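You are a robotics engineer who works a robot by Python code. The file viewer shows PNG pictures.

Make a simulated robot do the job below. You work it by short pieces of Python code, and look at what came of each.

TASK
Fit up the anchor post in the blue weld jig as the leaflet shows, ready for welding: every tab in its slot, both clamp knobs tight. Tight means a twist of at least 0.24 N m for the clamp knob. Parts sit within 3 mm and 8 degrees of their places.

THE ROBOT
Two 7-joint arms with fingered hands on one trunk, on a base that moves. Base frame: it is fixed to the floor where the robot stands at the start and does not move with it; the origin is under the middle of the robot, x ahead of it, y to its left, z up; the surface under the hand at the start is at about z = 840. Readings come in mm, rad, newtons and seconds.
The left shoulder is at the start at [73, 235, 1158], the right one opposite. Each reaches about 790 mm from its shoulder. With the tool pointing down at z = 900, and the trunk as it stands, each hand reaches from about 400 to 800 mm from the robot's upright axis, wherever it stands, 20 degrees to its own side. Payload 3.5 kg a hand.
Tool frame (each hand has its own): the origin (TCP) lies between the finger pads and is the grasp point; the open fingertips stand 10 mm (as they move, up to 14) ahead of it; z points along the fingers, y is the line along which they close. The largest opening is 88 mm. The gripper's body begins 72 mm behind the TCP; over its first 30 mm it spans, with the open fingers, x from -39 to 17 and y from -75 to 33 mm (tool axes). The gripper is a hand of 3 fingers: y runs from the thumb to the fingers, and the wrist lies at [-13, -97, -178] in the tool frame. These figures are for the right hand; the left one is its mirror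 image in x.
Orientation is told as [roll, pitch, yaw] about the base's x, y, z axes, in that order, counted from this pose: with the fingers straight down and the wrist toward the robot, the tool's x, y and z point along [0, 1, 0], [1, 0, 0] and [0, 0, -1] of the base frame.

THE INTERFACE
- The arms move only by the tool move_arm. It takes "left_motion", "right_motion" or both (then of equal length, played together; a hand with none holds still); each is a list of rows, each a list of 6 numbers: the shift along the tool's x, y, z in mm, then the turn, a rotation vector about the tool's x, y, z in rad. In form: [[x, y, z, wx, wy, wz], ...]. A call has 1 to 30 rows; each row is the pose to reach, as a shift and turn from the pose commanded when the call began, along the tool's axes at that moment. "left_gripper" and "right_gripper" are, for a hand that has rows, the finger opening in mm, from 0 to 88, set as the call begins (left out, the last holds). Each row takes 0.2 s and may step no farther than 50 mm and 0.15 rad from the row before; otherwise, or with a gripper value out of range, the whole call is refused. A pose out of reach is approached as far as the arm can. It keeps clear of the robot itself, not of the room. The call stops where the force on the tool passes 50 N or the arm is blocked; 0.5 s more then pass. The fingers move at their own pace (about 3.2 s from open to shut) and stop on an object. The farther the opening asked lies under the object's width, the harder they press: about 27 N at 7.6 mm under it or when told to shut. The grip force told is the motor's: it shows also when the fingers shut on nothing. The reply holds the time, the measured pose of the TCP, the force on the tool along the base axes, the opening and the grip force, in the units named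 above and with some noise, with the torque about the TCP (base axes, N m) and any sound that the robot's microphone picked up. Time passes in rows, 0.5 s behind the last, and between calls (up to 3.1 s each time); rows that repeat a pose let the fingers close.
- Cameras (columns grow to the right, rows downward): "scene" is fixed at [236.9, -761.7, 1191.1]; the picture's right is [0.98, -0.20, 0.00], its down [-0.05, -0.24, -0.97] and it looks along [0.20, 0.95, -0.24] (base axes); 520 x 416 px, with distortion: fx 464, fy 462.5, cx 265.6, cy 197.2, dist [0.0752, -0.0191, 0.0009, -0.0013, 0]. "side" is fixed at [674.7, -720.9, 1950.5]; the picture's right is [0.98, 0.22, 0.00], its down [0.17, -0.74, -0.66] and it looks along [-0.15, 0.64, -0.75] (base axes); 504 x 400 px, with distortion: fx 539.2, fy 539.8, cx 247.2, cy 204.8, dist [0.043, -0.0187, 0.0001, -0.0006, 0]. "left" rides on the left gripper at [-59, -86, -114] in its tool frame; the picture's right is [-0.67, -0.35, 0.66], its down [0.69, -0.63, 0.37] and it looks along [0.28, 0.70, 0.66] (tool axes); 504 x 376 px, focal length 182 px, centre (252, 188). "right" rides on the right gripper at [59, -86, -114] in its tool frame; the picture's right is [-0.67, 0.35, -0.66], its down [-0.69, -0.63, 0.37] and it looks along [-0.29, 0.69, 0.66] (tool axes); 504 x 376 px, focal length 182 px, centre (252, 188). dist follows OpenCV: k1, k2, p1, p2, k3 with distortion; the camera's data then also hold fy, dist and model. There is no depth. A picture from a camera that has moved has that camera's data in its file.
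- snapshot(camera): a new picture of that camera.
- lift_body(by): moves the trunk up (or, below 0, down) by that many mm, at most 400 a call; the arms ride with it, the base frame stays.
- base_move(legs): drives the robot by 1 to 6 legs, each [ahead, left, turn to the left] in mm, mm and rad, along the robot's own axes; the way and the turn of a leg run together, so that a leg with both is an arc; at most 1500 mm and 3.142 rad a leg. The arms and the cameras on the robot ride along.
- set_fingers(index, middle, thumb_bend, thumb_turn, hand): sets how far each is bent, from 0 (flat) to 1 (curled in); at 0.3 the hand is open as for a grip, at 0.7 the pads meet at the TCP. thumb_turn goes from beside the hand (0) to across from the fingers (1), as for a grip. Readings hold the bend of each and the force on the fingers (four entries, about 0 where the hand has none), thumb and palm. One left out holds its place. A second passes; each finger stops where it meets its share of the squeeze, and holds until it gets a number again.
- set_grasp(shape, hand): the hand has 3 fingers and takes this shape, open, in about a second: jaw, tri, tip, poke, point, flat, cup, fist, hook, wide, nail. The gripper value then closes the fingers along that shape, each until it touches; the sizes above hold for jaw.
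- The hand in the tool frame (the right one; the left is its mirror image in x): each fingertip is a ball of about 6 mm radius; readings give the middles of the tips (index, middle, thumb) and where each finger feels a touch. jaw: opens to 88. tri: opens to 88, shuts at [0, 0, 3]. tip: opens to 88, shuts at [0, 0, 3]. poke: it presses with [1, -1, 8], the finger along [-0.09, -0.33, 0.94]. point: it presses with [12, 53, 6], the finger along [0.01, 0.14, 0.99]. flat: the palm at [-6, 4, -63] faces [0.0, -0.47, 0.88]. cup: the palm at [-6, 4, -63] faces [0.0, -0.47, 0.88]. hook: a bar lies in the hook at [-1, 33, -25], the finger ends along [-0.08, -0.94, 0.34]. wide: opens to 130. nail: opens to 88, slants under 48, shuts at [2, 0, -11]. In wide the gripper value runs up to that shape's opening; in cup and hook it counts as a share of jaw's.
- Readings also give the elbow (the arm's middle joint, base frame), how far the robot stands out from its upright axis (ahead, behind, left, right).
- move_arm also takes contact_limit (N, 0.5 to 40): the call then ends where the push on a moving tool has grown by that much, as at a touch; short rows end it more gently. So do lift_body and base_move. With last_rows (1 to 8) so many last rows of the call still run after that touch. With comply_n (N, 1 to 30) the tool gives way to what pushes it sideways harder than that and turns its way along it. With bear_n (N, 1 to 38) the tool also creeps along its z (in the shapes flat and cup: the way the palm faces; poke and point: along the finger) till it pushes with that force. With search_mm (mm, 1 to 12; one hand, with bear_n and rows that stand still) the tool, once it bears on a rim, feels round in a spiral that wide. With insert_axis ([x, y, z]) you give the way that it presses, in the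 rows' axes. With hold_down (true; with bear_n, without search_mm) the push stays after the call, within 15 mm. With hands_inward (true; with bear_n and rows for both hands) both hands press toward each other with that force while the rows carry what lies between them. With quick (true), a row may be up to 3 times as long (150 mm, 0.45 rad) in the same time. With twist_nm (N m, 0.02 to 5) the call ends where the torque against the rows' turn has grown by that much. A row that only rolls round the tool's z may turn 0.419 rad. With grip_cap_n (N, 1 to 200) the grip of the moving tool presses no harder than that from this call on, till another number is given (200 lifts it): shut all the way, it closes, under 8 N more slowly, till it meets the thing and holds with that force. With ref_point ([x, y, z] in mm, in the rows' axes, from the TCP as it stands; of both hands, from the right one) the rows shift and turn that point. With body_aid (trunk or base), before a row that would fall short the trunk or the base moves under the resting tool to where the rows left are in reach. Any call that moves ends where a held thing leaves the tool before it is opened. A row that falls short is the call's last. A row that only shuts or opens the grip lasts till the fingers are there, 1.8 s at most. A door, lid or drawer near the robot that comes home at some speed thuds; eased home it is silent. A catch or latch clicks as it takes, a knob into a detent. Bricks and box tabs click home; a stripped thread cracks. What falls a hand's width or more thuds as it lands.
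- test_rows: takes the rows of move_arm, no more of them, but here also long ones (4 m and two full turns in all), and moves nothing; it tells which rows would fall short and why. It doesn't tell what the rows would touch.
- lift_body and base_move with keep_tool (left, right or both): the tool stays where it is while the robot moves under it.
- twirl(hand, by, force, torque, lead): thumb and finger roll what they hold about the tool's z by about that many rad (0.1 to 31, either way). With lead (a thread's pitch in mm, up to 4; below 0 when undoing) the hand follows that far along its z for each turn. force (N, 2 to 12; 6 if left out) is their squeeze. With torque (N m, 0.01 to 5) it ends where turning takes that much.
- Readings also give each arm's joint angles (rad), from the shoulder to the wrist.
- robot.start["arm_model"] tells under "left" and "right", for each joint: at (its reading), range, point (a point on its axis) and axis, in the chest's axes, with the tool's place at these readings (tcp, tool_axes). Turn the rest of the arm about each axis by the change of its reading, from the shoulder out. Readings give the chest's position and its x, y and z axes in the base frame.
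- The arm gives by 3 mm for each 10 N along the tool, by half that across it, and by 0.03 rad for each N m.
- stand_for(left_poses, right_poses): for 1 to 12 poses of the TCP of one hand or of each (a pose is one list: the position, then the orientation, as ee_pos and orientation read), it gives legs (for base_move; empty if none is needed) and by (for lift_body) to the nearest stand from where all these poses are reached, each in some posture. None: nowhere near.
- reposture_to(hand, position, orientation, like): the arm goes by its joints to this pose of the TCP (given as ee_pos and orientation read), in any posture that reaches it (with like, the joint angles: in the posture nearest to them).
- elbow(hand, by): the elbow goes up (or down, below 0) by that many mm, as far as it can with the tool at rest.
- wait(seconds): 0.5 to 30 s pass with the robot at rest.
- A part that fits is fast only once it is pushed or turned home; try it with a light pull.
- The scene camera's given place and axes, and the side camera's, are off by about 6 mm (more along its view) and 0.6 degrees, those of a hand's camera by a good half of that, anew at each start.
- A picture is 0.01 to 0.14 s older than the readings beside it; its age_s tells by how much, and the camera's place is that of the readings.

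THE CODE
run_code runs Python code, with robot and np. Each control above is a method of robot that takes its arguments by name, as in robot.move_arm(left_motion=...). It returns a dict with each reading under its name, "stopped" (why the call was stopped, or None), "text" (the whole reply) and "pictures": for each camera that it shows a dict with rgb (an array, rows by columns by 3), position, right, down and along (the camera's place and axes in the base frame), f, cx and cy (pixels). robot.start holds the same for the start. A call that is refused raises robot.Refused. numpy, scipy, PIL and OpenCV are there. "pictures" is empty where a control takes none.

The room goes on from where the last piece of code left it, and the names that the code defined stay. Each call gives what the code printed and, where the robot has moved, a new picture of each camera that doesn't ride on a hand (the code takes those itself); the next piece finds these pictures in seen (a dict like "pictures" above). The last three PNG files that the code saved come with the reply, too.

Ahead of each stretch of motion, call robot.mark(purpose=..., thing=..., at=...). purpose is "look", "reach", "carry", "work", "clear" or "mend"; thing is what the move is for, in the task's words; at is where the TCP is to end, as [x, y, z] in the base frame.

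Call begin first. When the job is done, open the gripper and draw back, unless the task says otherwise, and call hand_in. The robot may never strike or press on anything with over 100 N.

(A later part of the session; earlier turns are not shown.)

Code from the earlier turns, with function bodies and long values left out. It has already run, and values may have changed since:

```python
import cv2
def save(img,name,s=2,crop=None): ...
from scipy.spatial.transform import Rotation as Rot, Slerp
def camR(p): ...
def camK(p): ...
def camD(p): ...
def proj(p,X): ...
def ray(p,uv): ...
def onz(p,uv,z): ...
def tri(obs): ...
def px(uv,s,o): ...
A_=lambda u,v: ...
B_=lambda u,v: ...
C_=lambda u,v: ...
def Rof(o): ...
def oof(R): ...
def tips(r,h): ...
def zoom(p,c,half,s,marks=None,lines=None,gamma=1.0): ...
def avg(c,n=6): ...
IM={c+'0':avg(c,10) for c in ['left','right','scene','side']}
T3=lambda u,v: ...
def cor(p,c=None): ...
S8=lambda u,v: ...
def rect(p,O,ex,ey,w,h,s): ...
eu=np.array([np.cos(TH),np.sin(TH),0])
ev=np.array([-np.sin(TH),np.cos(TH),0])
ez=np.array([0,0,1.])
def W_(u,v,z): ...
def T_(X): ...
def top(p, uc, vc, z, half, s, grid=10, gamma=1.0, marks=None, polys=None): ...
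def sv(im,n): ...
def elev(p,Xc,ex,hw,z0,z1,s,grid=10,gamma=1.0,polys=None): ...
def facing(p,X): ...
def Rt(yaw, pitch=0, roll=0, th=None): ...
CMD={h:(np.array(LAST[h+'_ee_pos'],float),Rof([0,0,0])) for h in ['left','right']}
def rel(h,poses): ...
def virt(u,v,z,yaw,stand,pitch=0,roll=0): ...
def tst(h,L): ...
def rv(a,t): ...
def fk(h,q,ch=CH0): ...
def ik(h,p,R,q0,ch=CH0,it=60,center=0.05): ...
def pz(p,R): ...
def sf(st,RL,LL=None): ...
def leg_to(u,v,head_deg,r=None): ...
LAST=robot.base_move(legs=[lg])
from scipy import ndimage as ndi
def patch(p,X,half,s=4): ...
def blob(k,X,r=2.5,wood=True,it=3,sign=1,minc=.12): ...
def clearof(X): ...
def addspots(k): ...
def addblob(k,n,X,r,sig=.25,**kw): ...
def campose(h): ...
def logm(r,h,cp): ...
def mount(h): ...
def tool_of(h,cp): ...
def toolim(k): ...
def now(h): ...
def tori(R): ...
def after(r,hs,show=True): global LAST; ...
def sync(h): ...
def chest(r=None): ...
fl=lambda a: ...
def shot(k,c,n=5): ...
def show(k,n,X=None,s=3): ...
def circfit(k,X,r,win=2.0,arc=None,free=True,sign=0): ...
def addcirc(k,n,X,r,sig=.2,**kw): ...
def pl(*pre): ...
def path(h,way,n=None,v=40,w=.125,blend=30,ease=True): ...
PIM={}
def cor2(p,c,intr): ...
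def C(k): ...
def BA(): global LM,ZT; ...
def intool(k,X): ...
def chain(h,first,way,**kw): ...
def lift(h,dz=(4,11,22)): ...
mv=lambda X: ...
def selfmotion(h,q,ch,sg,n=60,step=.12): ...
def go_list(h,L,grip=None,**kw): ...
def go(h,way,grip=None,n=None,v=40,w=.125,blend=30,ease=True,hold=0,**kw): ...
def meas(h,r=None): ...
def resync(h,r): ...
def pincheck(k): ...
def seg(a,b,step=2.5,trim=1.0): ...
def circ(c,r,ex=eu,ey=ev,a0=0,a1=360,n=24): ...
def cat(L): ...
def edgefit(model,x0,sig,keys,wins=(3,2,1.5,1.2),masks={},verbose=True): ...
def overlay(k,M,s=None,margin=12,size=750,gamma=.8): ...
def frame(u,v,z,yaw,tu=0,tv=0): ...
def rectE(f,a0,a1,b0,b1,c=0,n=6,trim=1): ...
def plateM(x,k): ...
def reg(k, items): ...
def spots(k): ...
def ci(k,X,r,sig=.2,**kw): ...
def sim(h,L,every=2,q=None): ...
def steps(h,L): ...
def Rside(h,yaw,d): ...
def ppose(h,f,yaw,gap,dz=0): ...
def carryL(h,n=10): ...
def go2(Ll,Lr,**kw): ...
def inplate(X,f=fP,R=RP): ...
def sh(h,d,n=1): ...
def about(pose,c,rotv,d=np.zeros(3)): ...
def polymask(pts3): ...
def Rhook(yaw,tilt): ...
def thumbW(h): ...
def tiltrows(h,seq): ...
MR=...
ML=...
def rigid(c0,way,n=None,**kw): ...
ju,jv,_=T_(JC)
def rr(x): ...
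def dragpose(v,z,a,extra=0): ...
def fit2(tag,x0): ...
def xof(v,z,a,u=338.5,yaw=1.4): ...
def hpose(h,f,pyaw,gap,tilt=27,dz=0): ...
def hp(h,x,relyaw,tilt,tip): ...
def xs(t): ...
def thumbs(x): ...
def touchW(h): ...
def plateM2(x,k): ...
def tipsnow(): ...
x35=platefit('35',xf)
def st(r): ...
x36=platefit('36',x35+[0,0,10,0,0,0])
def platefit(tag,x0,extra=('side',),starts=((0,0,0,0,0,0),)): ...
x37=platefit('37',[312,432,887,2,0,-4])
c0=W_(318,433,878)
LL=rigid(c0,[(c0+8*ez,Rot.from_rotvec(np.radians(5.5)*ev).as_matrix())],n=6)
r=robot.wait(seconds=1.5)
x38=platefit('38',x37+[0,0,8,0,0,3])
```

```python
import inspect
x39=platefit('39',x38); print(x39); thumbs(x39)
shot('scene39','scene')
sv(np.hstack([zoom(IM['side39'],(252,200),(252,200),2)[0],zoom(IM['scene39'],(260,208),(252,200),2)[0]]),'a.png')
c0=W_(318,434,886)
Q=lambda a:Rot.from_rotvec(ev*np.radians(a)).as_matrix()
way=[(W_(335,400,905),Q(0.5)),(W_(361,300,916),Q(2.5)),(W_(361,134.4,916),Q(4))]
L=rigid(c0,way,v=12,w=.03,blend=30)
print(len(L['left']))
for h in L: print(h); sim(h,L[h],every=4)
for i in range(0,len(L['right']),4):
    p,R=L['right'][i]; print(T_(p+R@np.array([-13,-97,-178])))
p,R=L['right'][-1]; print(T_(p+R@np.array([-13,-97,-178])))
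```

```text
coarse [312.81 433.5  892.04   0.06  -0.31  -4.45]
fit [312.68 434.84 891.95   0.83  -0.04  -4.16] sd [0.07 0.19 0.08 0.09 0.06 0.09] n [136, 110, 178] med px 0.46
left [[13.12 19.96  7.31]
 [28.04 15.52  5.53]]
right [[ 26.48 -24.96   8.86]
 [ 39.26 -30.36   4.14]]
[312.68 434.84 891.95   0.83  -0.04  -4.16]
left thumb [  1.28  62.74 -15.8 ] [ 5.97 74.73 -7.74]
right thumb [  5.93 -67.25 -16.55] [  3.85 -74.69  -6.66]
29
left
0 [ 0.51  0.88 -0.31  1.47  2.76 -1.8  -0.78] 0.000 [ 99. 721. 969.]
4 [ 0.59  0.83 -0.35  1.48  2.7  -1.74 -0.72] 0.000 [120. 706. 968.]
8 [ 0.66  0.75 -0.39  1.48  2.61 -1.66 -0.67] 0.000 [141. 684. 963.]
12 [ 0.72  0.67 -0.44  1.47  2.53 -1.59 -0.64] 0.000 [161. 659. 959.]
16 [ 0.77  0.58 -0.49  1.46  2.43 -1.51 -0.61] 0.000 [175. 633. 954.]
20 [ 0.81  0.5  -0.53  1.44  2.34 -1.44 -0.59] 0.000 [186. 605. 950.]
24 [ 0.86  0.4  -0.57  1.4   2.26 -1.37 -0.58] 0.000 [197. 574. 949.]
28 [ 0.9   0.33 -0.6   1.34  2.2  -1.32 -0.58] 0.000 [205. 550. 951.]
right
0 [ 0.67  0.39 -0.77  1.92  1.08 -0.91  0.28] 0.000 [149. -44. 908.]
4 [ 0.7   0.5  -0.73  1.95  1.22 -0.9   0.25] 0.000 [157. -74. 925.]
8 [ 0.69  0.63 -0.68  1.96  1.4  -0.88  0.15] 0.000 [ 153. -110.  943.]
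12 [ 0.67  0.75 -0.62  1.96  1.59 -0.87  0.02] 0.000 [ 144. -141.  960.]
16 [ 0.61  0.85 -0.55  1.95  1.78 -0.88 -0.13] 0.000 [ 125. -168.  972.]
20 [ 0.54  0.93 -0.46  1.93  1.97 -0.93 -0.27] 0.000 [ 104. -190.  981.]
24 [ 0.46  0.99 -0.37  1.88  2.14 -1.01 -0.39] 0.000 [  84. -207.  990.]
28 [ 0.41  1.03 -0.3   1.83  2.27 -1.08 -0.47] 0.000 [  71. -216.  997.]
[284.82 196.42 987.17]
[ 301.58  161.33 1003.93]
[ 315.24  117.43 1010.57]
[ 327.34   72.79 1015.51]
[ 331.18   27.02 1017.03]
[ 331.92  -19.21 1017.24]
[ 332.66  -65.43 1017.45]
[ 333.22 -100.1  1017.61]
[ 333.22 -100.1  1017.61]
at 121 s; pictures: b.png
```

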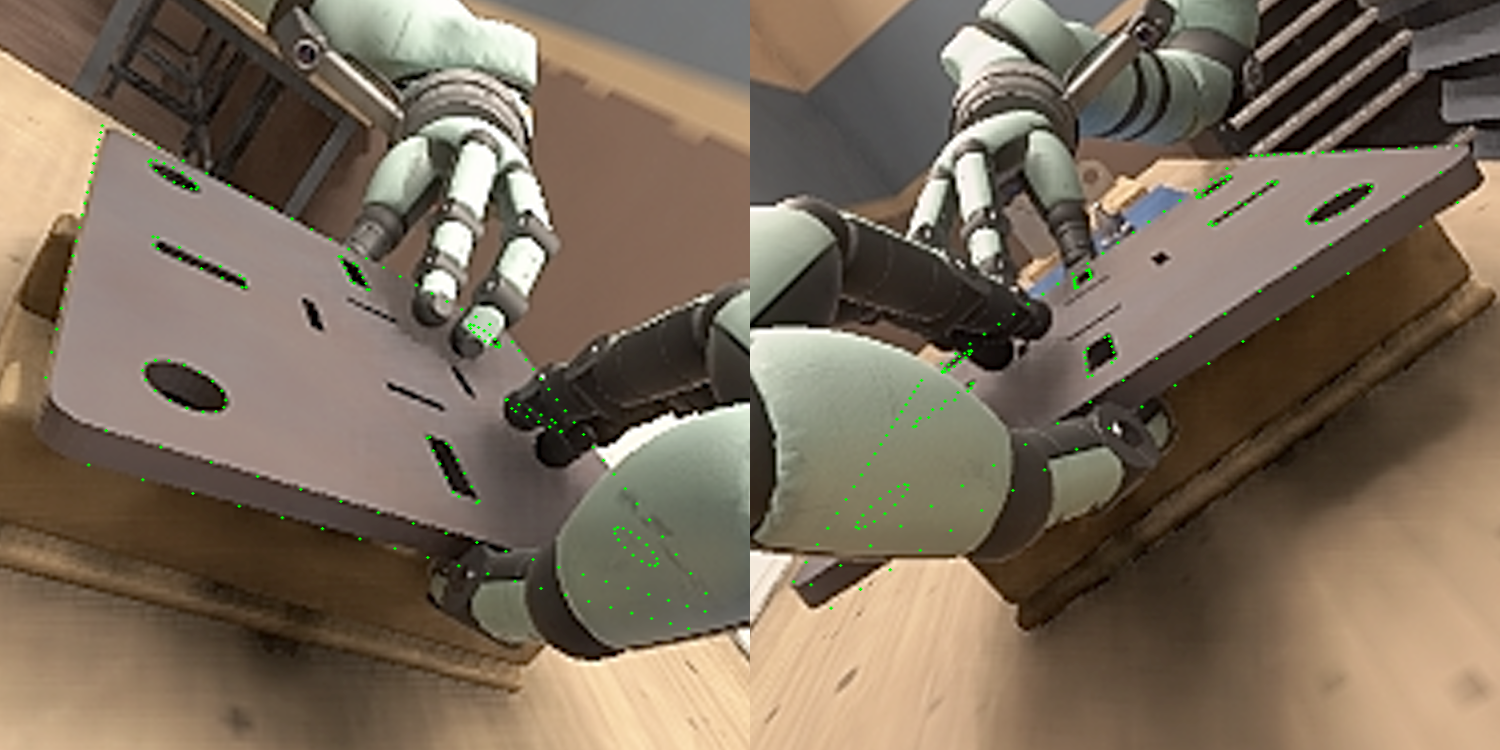

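```python
way=[(W_(325,424,906),Q(0)),(W_(345,385,918),Q(1)),(W_(361,320,918),Q(2))]
L=rigid(c0,way,v=11,w=.03,blend=20)
print(len(L['left']))
robot.mark(purpose='carry',thing='base plate',at=fl(L['right'][-1][0]))
r=go2(L['left'],L['right']); st(r)
c1=W_(361,320,918)
x40=platefit('40',[355.7,320.8,924,0.8,0,-2.2]); thumbs(x40)
```

```text
15
t 124.7 stopped: None
  > left_touch: [-, -, [-15.1, -6.3, -13.5]]
  > right_touch: [-, [-10.8, 50.3, 9.1], [1.9, -5.0, -8.5]]
  > left joints allow a turn about the tool's z of: [0.524, -3.491]
  > right joints allow a turn about the tool's z of: [1.745, -4.189]
left uvz [373.9  381.03 904.85] cmd [374.57 379.49 907.52] rpy [-13.35 -35.14 -89.23] F [-0.16  3.92 -5.9 ] T [-0.1  -0.09 -0.03]
   open 35.3 grip 3.7 ff [0.2, 0.1, 0.1, 0.1, 6.9, 0.0] tips [[-4.9, 48.1, 2.9], [10.5, 51.0, 2.9], [-16.5, -0.7, 0.5]] q [0.712, 0.698, -0.422, 1.471, 2.559, -1.616, -0.649] elb [156. 662. 963.]
right uvz [366.41 253.9  911.21] cmd [365.01 255.38 912.95] rpy [ 13.58 -27.74  59.73] F [ 0.4  -4.51 -4.8 ] T [ 0.08 -0.07  0.  ]
   open 38.5 grip 4.1 ff [0.0, 1.2, 0.0, 0.0, 6.9, 0.0] tips [[5.6, 50.3, 2.2], [-9.0, 50.1, 3.5], [0.5, -2.9, 2.6]] q [0.679, 0.712, -0.62, 1.958, 1.546, -0.885, 0.056] elb [ 146. -133.  956.]
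124.7
   ('left', [[-4.9, 48.1, 2.9], [10.5, 51.0, 2.9], [-16.5, -0.7, 0.5]], [0.2, 0.1, 0.1, 0.1, 6.9, 0.0], [-0.2, 3.9, -5.9])
   ('right', [[5.6, 50.3, 2.2], [-9.0, 50.1, 3.5], [0.5, -2.9, 2.6]], [0.0, 1.2, 0.0, 0.0, 6.9, 0.0], [0.4, -4.5, -4.8])
coarse [356.05 316.99 923.69   0.51  -0.74  -4.53]
fit [356.81 318.04 923.63   1.03  -0.64  -3.95] sd [0.06 0.16 0.1  0.06 0.06 0.1 ] n [132, 117, 181] med px 0.32
left [[12.52 22.27  6.95]
 [27.37 17.83  4.66]]
right [[ 27.14 -23.02   8.73]
 [ 39.71 -28.47   3.54]]
left thumb [  0.33  65.39 -15.71] [ 5.47 77.51 -8.22]
right thumb [  5.4  -64.8  -16.52] [  3.41 -71.57  -7.59]
at 125 s; pictures: scene, side, b.png
```

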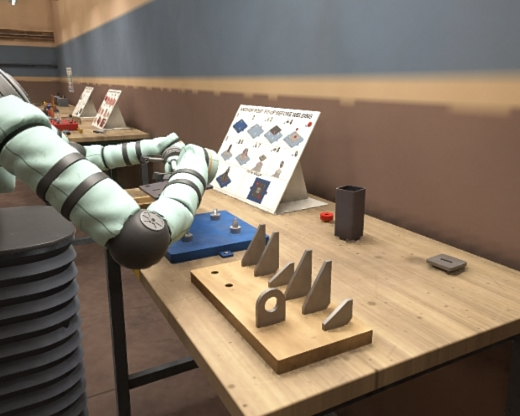

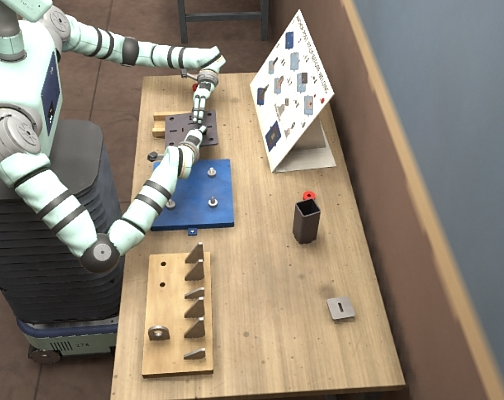

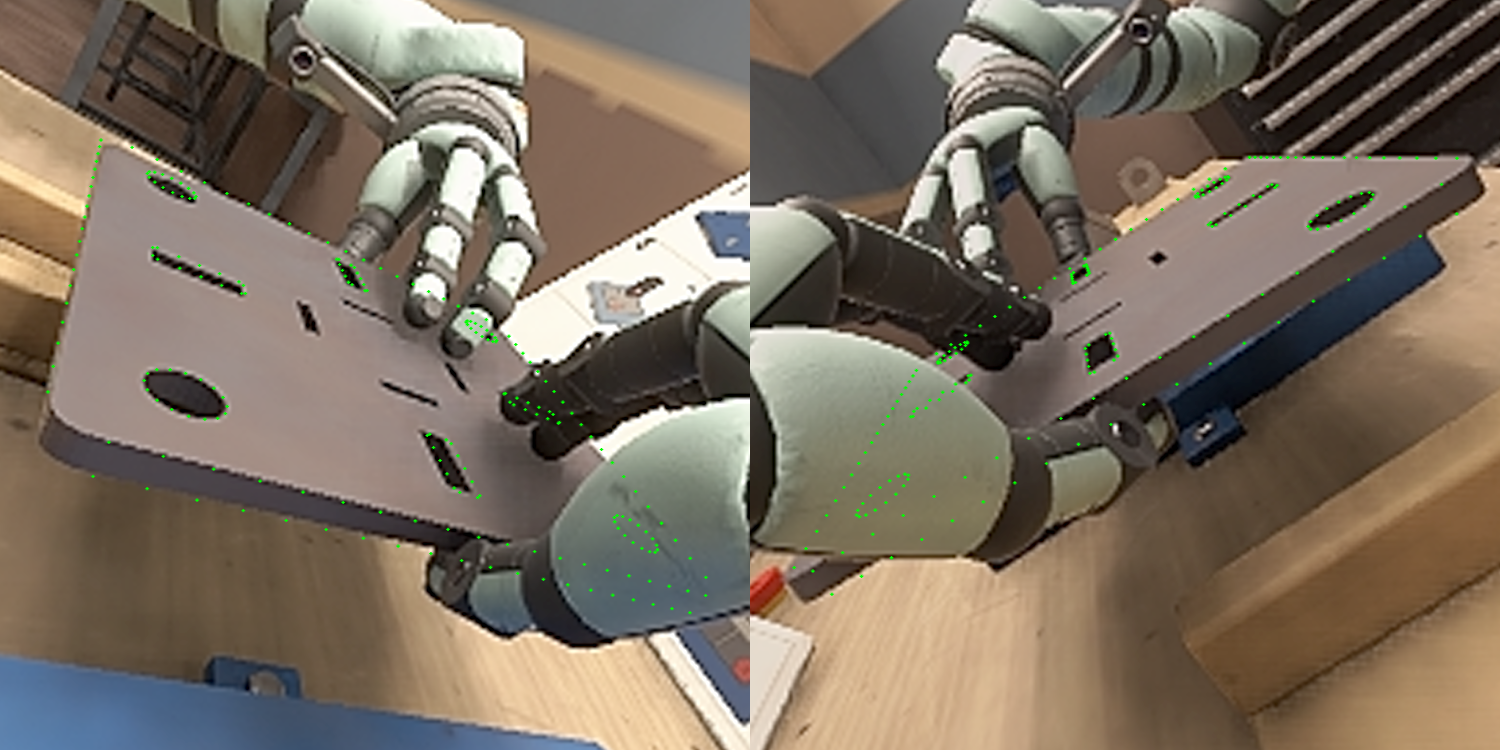

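```python
def carry(c_from,c_to,Qm,ar=0,al=0,sq=0,n=None,v=12):
    L=rigid(c_from,[(c_to,Qm)],n=n,v=v,w=.03)
    N=len(L['left'])
    for h,a,s in (('right',-ar,1),('left',al,-1)):
        tt=np.array(LAST[h+'_touch'][2])
        L[h]=[about((p,R),p+R@tt,eu*np.radians(a)*(i+1)/N,ev*s*sq*(i+1)/N) for i,(p,R) in enumerate(L[h])]
    return L
c2=W_(360.5,135.5,912)
Qz=lambda a:Rot.from_rotvec(ez*np.radians(a)).as_matrix()
L=carry(c1,c2,Qz(-0.8)@Q(2),ar=1.5,al=1.0,sq=.4,v=13)
print(len(L['left']))
robot.mark(purpose='carry',thing='base plate',at=fl(L['right'][-1][0]))
r=go2(L['left'],L['right']); st(r)
x41=platefit('41',[356,134,918,0.2,0,-2]); thumbs(x41)
```

```text
17
t 128.6 stopped: None
  > left_touch: [-, -, [-14.1, -5.6, -15.7]]
  > right_touch: [-, [-11.7, 50.9, 8.8], [1.7, -5.6, -9.1]]
  > left joints allow a turn about the tool's z of: [1.396, -3.316]
  > right joints allow a turn about the tool's z of: [2.094, -1.222]
left uvz [373.2  193.64 900.8 ] cmd [374.52 194.59 900.8 ] rpy [-15.7  -34.31 -88.45] F [ 0.17  4.65 -4.6 ] T [-0.12 -0.07 -0.05]
   open 35.1 grip 3.9 ff [0.0, 0.0, 0.1, 0.1, 7.6, 0.0] tips [[-4.9, 48.1, 2.9], [10.5, 51.0, 2.9], [-17.4, -1.4, -0.1]] q [0.895, 0.33, -0.6, 1.351, 2.199, -1.339, -0.576] elb [202. 551. 953.]
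right uvz [363.51  67.47 906.23] cmd [363.43  71.08 906.62] rpy [ 14.91 -25.68  58.65] F [ 0.54 -5.08 -3.9 ] T [ 0.13 -0.07  0.04]
   open 39.0 grip 4.8 ff [0.0, 1.4, 0.0, 0.0, 7.7, 0.0] tips [[5.6, 50.3, 2.2], [-9.0, 50.1, 3.5], [-0.6, -3.3, 2.0]] q [0.394, 1.03, -0.284, 1.862, 2.217, -1.075, -0.44] elb [  66. -217.  995.]
128.6
   ('left', [[-4.9, 48.1, 2.9], [10.5, 51.0, 2.9], [-17.4, -1.4, -0.1]], [0.0, 0.0, 0.1, 0.1, 7.6, 0.0], [0.2, 4.7, -4.6])
   ('right', [[5.6, 50.3, 2.2], [-9.0, 50.1, 3.5], [-0.6, -3.3, 2.0]], [0.0, 1.4, 0.0, 0.0, 7.7, 0.0], [0.5, -5.1, -3.9])
coarse [355.35 130.4  919.8   -0.23  -0.05  -0.85]
fit [355.86 130.59 919.5    0.4   -0.32   0.13] sd [0.07 0.15 0.09 0.08 0.06 0.09] n [134, 117, 176] med px 0.39
left [[13.23 22.77  6.82]
 [28.16 18.35  5.02]]
right [[ 25.88 -21.89   8.25]
 [ 38.65 -27.42   3.65]]
left thumb [  1.15  67.08 -15.69] [ 8.29 78.61 -6.31]
right thumb [  5.97 -65.48 -16.55] [  2.81 -71.8   -7.39]
at 129 s; pictures: scene, side, b.png
```

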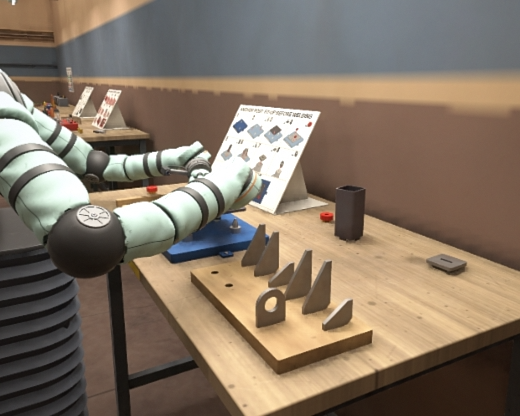

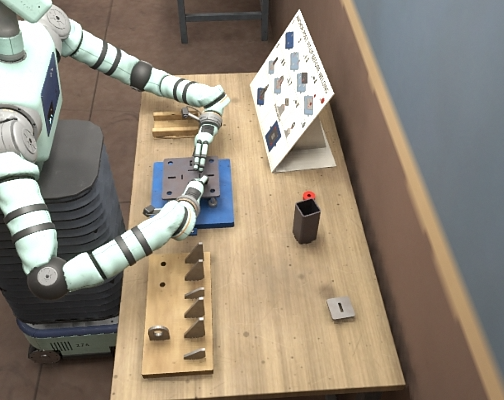

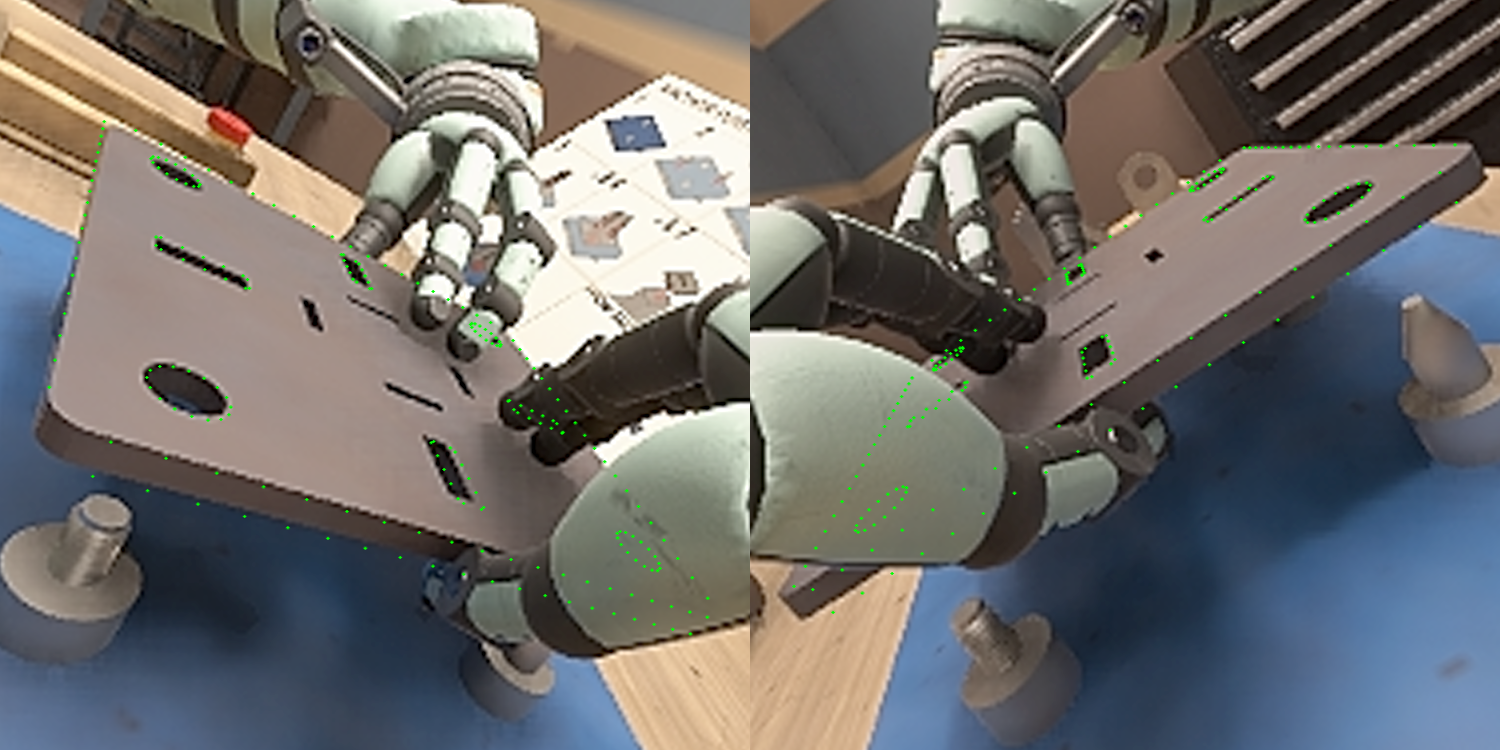

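```python
def postsM(x,k):
    f,R=frame(*x); L=[]
    for a in(-56,56):
        for b in(-56,56):
            L.append(circ(f(a,b,0),12,n=30))
            if a*b>0: L.append(circ(f(a,b,15.1),3.4,n=10))
            else: L.append(circ(f(a,b,19.6),1.2,n=4))
    return cat(L)
xj=[ju,jv,871.9,0,0,0]
def dots(k,X,s=3,c=(252,188),half=(252,188),gamma=.8):
    im,o=zoom(IM[k],c,half,s,gamma=gamma)
    X=np.array(X).reshape(-1,3); X=X[(X-IM[k]['position'])@IM[k]['along']>5]
    for a in proj(C(k),X):
        if np.abs(a).max()<3000: cv2.circle(im,tuple(int(round(v*16)) for v in (a-o+.5)*s-.5),16,(0,255,0),-1,cv2.LINE_AA,4)
    return im
for k,n in (('right41','a.png'),('left41','b.png')):
    sv(dots(k,np.vstack([postsM(xj,k)[0],plateM2(x41,k)[0]])),n)
    edgefit(plateM2,x41,[3,3,5,2,3,3],[k],wins=(3,2,1.5),masks={'right41':MR,'left41':ML})
```

```text
fit [356.7  135.15 917.89   0.06  -0.08  -0.51] sd [0.1  0.29 0.12 0.08 0.06 0.1 ] n [135] med px 0.16
fit [355.57 132.35 920.2   -0.16   0.12  -0.37] sd [0.1  0.39 0.12 0.11 0.06 0.09] n [121] med px 0.1
at 129 s; pictures: a.png, b.png
```

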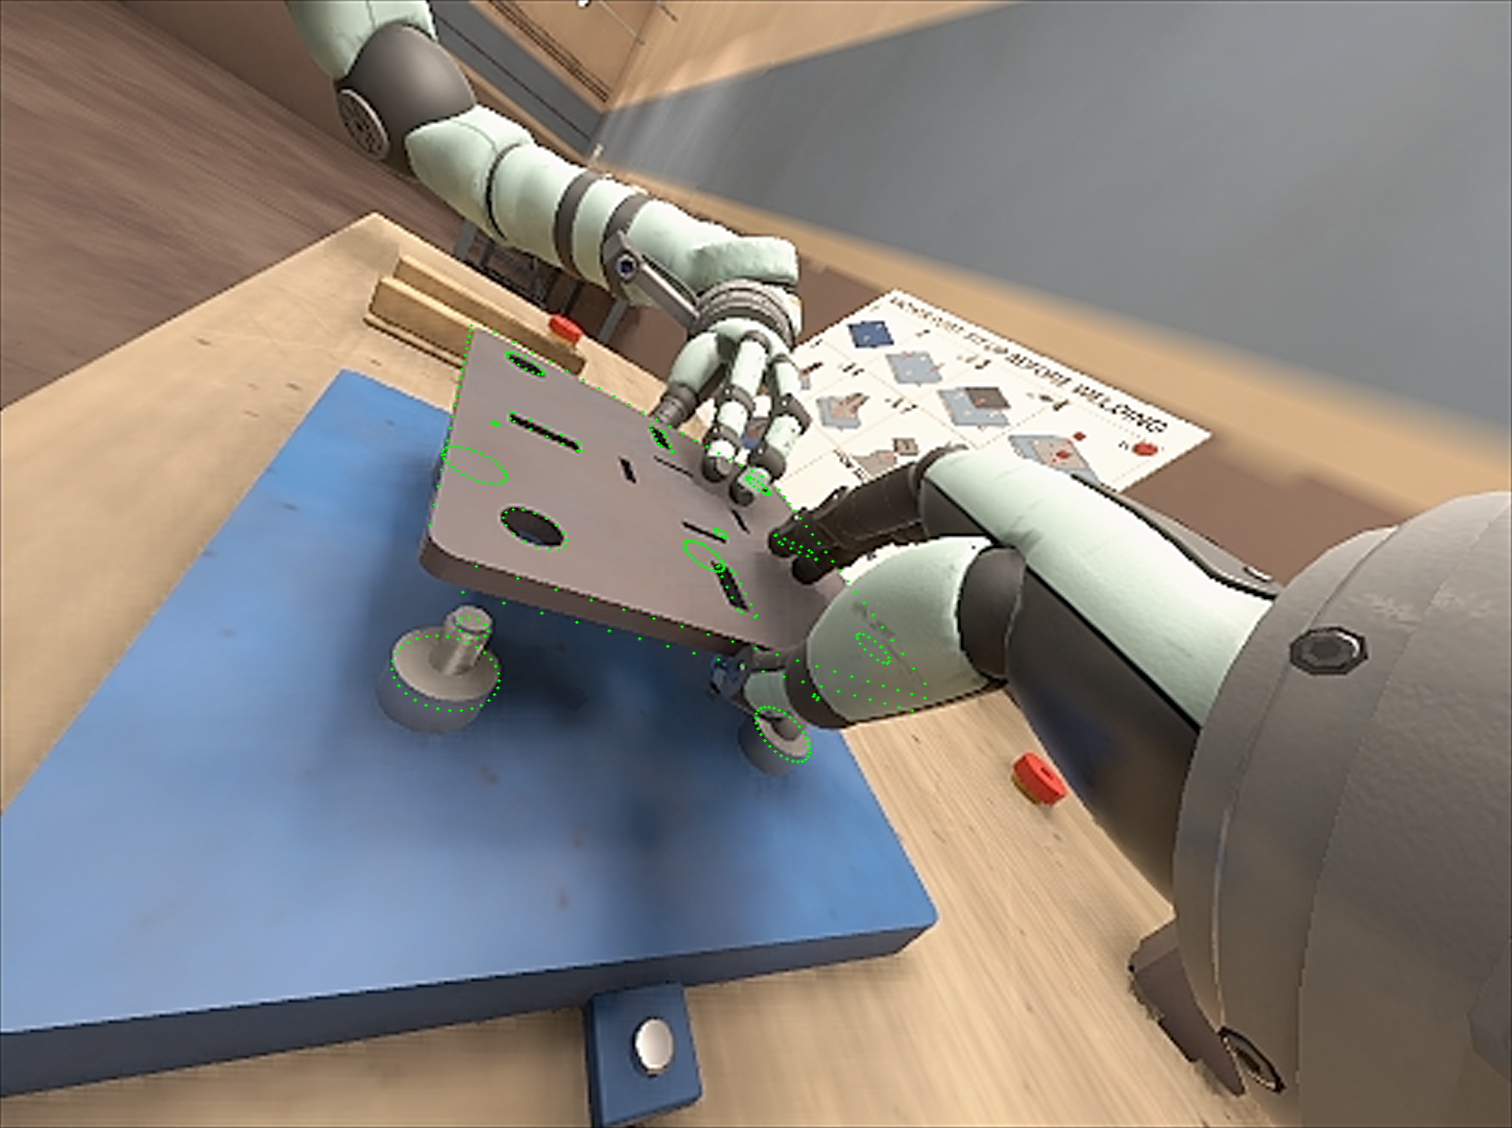

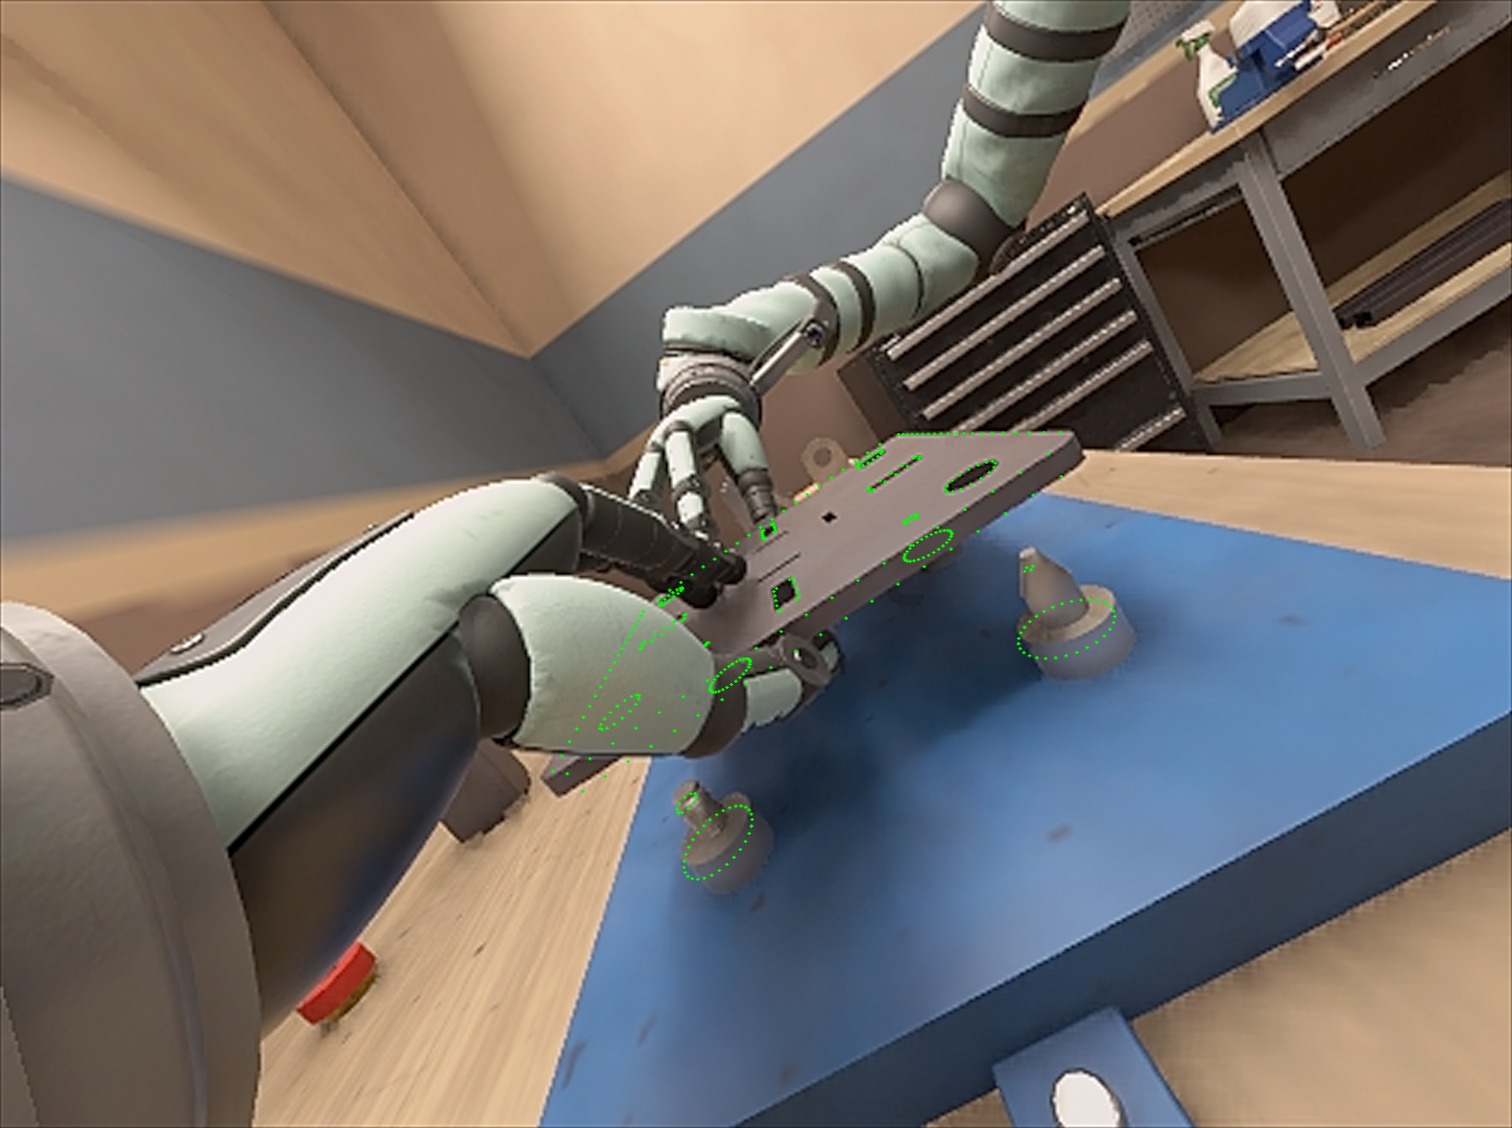

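```python
def jigM(x,k):
    f,R=frame(*x); L=[]; s=-1 if k.startswith('right') else 1
    for a in(-56,56):
        b=56*s
        L.append(circ(f(a,b,0),12,n=40))
    z=-12.3
    L+=[seg(f(-110,-118,z),f(-110,118,z),20),seg(f(-108,120*s,z),f(108,120*s,z),20),seg(f(110,118*s,z),f(110,60*s,z),8),seg(f(-108,-120*s,z),f(-70,-120*s,z),6)]
    return cat(L)
def xrel(xa,xb):
    fa,Ra=frame(*xa);fb,Rb=frame(*xb)
    return np.r_[(fa(0,0)-fb(0,0))@Rb,np.degrees(Rot.from_matrix(Rb.T@Ra).as_rotvec())]
ms={'right41':MR,'left41':ML}
for k,d in (('right41',[0,1,1,0,0,0]),('left41',[-1.5,-2,2,0,0,0])):
    xp=edgefit(plateM2,x41,[3,3,5,2,3,3],[k],wins=(3,2,1.5),masks=ms)
    xq=edgefit(jigM,np.array(xj)+d,[3,3,3,1,1,1],[k],wins=(5,3,2,1.5),masks=ms)
    print(k,xrel(xp,xq))
    sv(dots(k,np.vstack([jigM(xq,k)[0],plateM2(xp,k)[0]])),'a.png' if k[0]=='r' else 'b.png')
print(edgefit(plateM2,[356,133,918,0,0,-.4],[3,3,.1,2,.1,.1],['side41']))
```

```text
fit [356.7  135.15 917.89   0.06  -0.08  -0.51] sd [0.1  0.29 0.12 0.08 0.06 0.1 ] n [135] med px 0.16
fit [355.52 136.49 872.83  -0.13  -0.04  -0.11] sd [0.05 0.08 0.12 0.04 0.09 0.06] n [95] med px 0.1
right41 [ 1.26 -1.38 45.06 -0.04 -0.4   0.2 ]
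fit [355.57 132.35 920.2   -0.16   0.12  -0.37] sd [0.1  0.39 0.12 0.11 0.06 0.09] n [121] med px 0.1
fit [353.82 133.84 874.84  -0.17   0.6   -0.05] sd [0.08 0.12 0.14 0.1  0.14 0.07] n [102] med px 0.13
left41 [ 1.79 -1.01 45.38 -0.48 -0.32  0.01]
fit [356.94 132.   917.99   0.06  -0.08  -0.49] sd [0.12 0.19 0.1  0.14 0.15 0.21] n [180] med px 0.12
[356.94 132.   917.99   0.06  -0.08  -0.49]
at 129 s; pictures: a.png, b.png
```

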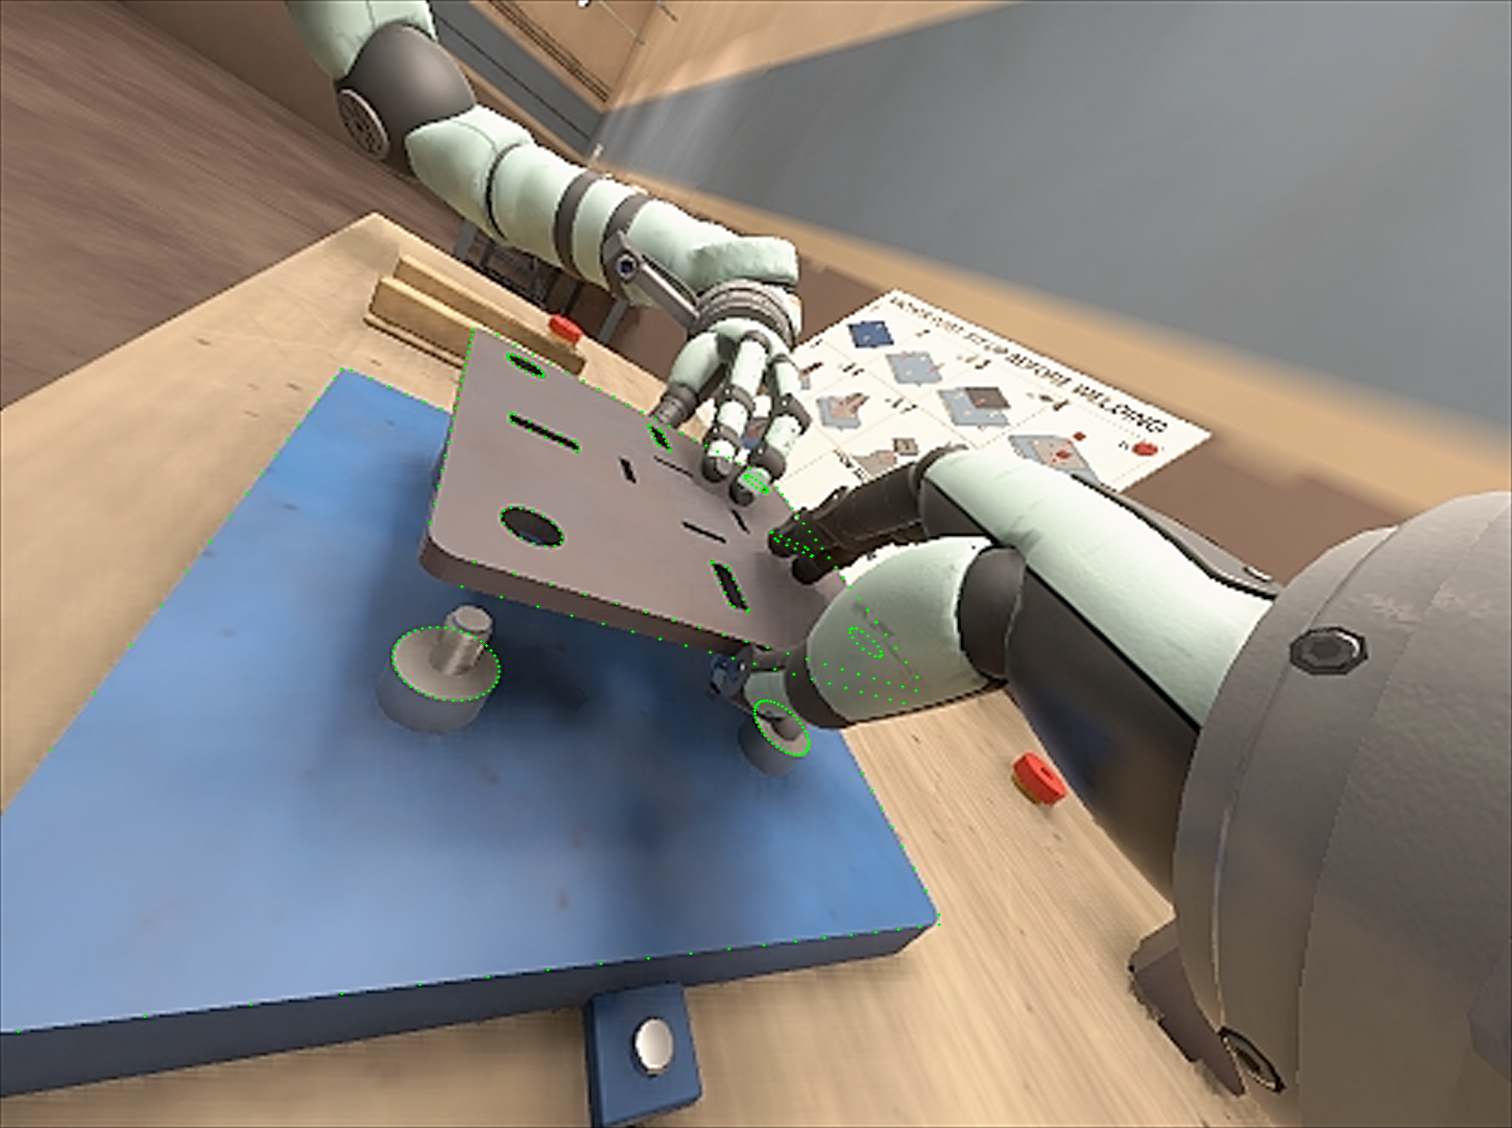

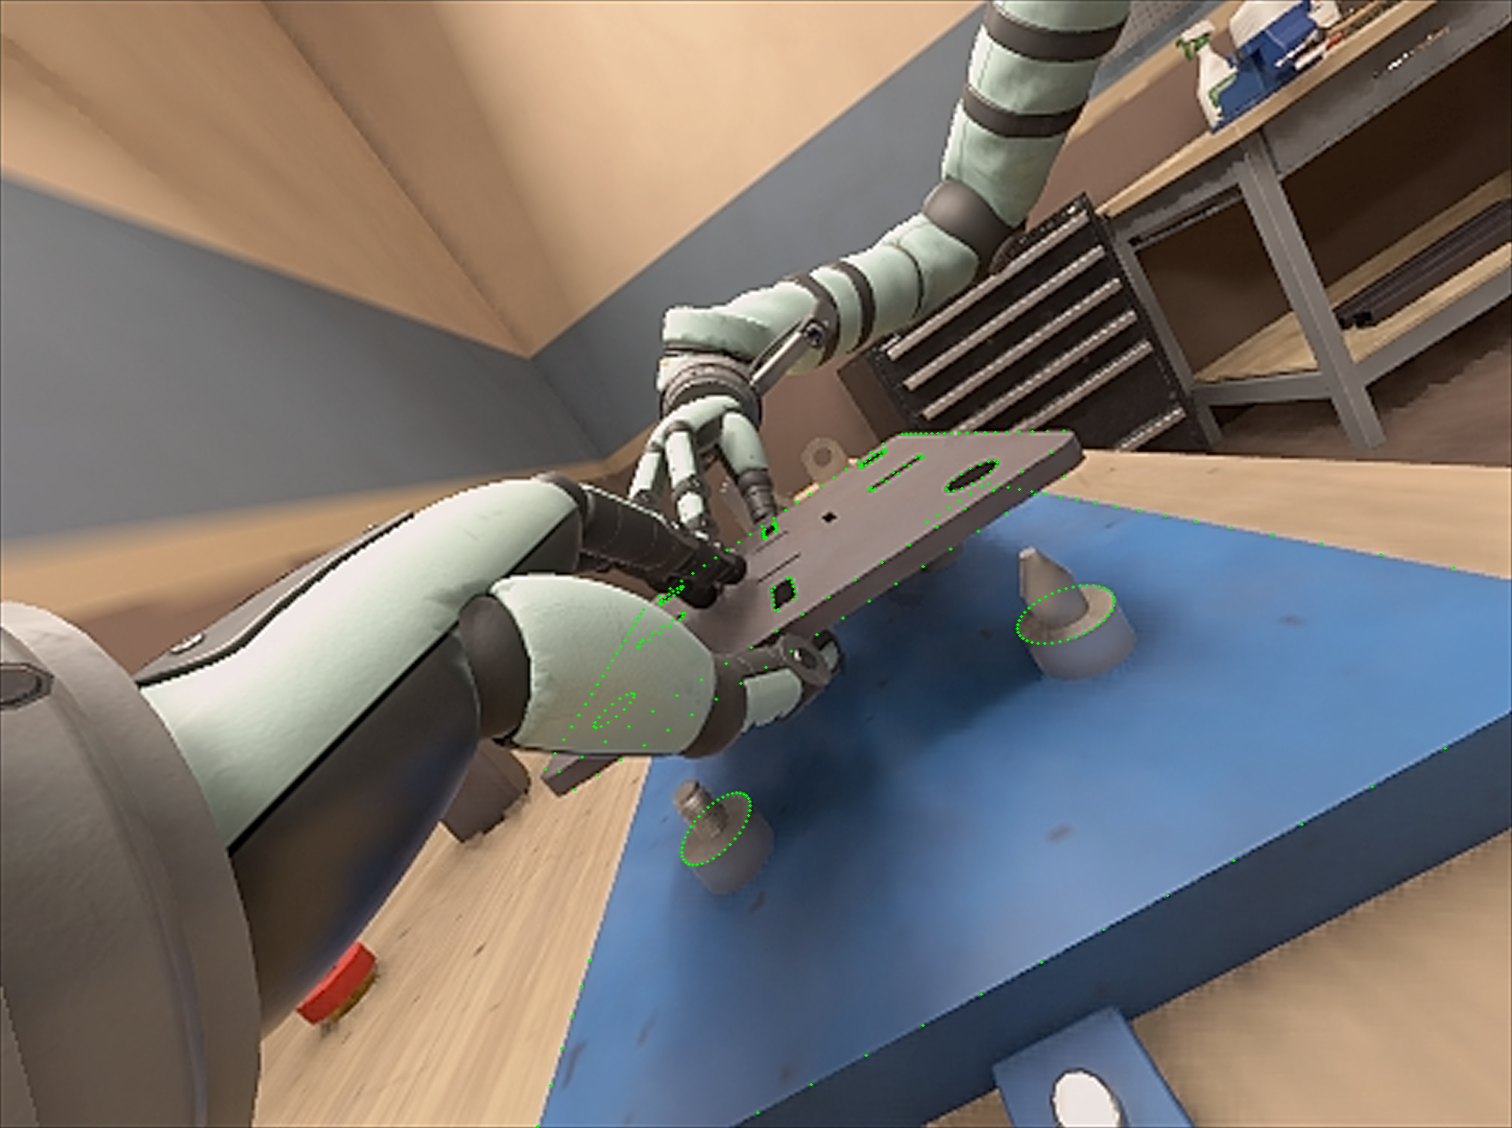

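```python
shot('scene41','scene')
p,R=CMD['right']; w=p+R@np.array([-13,-97,-178]); print(T_(w))
X=np.array([w,w-36*ez,W_(380,-105.7,935),W_(380,-105.7,971)])
sv(np.hstack([dots('scene41',X,6,(230,215),(62,62)),dots('side41',X,6,(190,225),(62,62))]),'a.png')
```

```text
[ 329.45  -95.48 1017.82]
at 129 s; pictures: a.png
```

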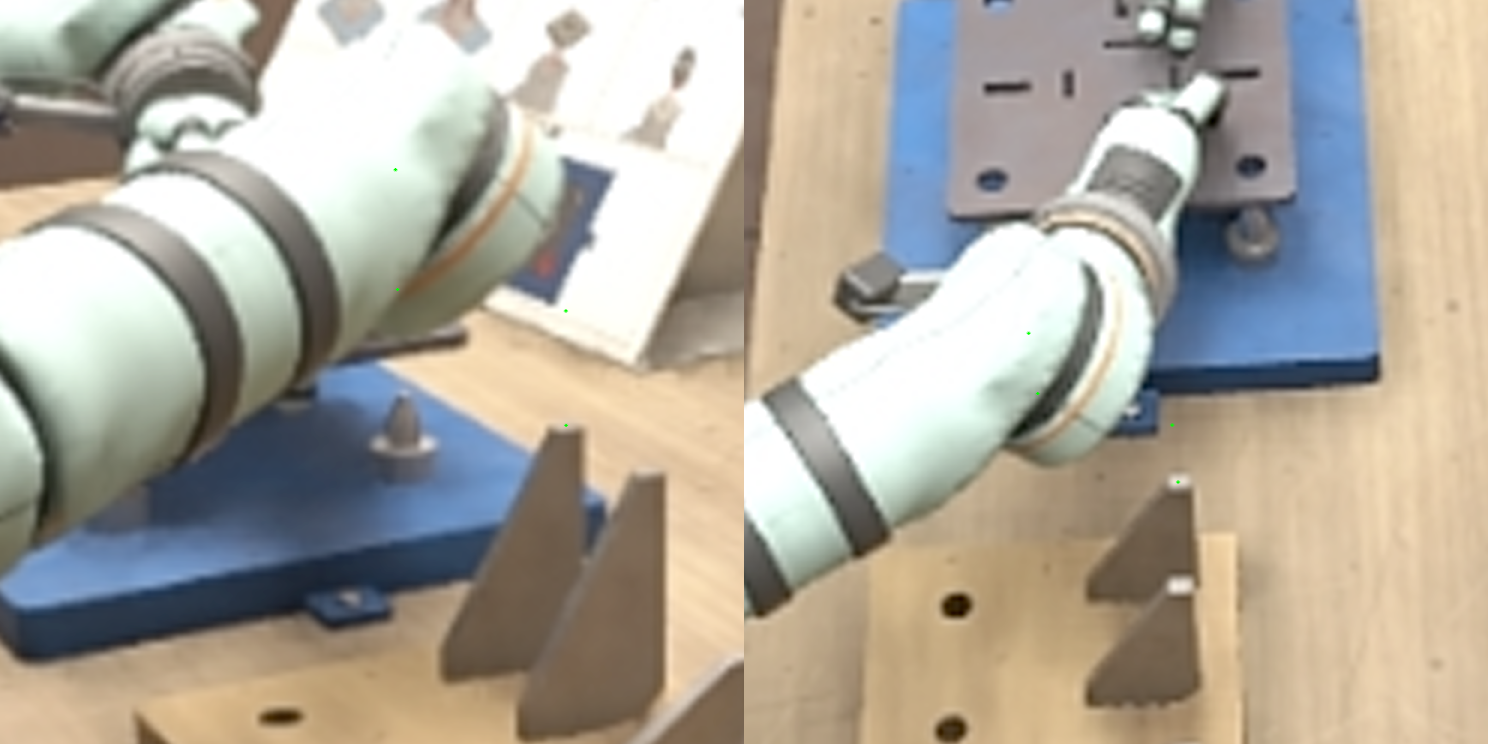

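```python
d=-1.5*eu+1.2*ev
dz=[2,6,11,16,20,23,26,28,30,31]
L={h:[(CMD[h][0]+d*min(1,(i+1)/3)-z*ez,CMD[h][1]) for i,z in enumerate(dz)] for h in ('left','right')}
robot.mark(purpose='carry',thing='base plate',at=fl(L['right'][-1][0]))
r=go2(L['left'],L['right']); st(r)
def relfit(tag,x0):
    for c,M in (('right',MR),('left',ML)):
        k=c+tag; shot(k,c)
        sv(dots(k,np.vstack([jigM(xj,k)[0],plateM2(x0,k)[0]])),'a.png' if k[0]=='r' else 'b.png')
relfit('42',[ju,jv,886,0,0,0])
```

```text
t 130.8 stopped: None
  > left_touch: [-, -, [-13.7, -6.1, -15.4]]
  > right_touch: [-, [-11.0, 51.3, 9.1], [0.2, -5.8, -8.9]]
  > left joints allow a turn about the tool's z of: [1.222, -2.618]
  > right joints allow a turn about the tool's z of: [2.094, -1.571]
left uvz [371.69 194.43 869.36] cmd [373.02 195.79 869.8 ] rpy [-15.68 -34.25 -88.43] F [ 0.76  4.89 -5.8 ] T [-0.11 -0.01 -0.04]
   open 35.1 grip 3.7 ff [0.1, 0.1, 0.0, 0.1, 7.7, 0.1] tips [[-4.9, 48.1, 2.9], [10.5, 51.0, 2.9], [-17.4, -1.4, -0.1]] q [0.857, 0.3, -0.6, 1.29, 2.192, -1.347, -0.656] elb [195. 546. 938.]
right uvz [362.91  69.08 873.51] cmd [361.93  72.28 875.62] rpy [ 14.86 -25.58  58.7 ] F [ 0.22 -5.09 -5.2 ] T [ 0.14 -0.06  0.04]
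   open 38.9 grip 4.5 ff [0.0, 1.3, 0.1, 0.0, 7.6, 0.0] tips [[5.6, 50.3, 2.2], [-7.9, 50.1, 3.4], [-0.6, -3.3, 2.0]] q [0.365, 0.974, -0.305, 1.813, 2.192, -1.075, -0.513] elb [  58. -210.  976.]
130.8
   ('left', [[-4.9, 48.1, 2.9], [10.5, 51.0, 2.9], [-17.4, -1.4, -0.1]], [0.1, 0.1, 0.0, 0.1, 7.7, 0.1], [0.8, 4.9, -5.8])
   ('right', [[5.6, 50.3, 2.2], [-7.9, 50.1, 3.4], [-0.6, -3.3, 2.0]], [0.0, 1.3, 0.1, 0.0, 7.6, 0.0], [0.2, -5.1, -5.2])
at 131 s; pictures: scene, side, a.png, b.png
```

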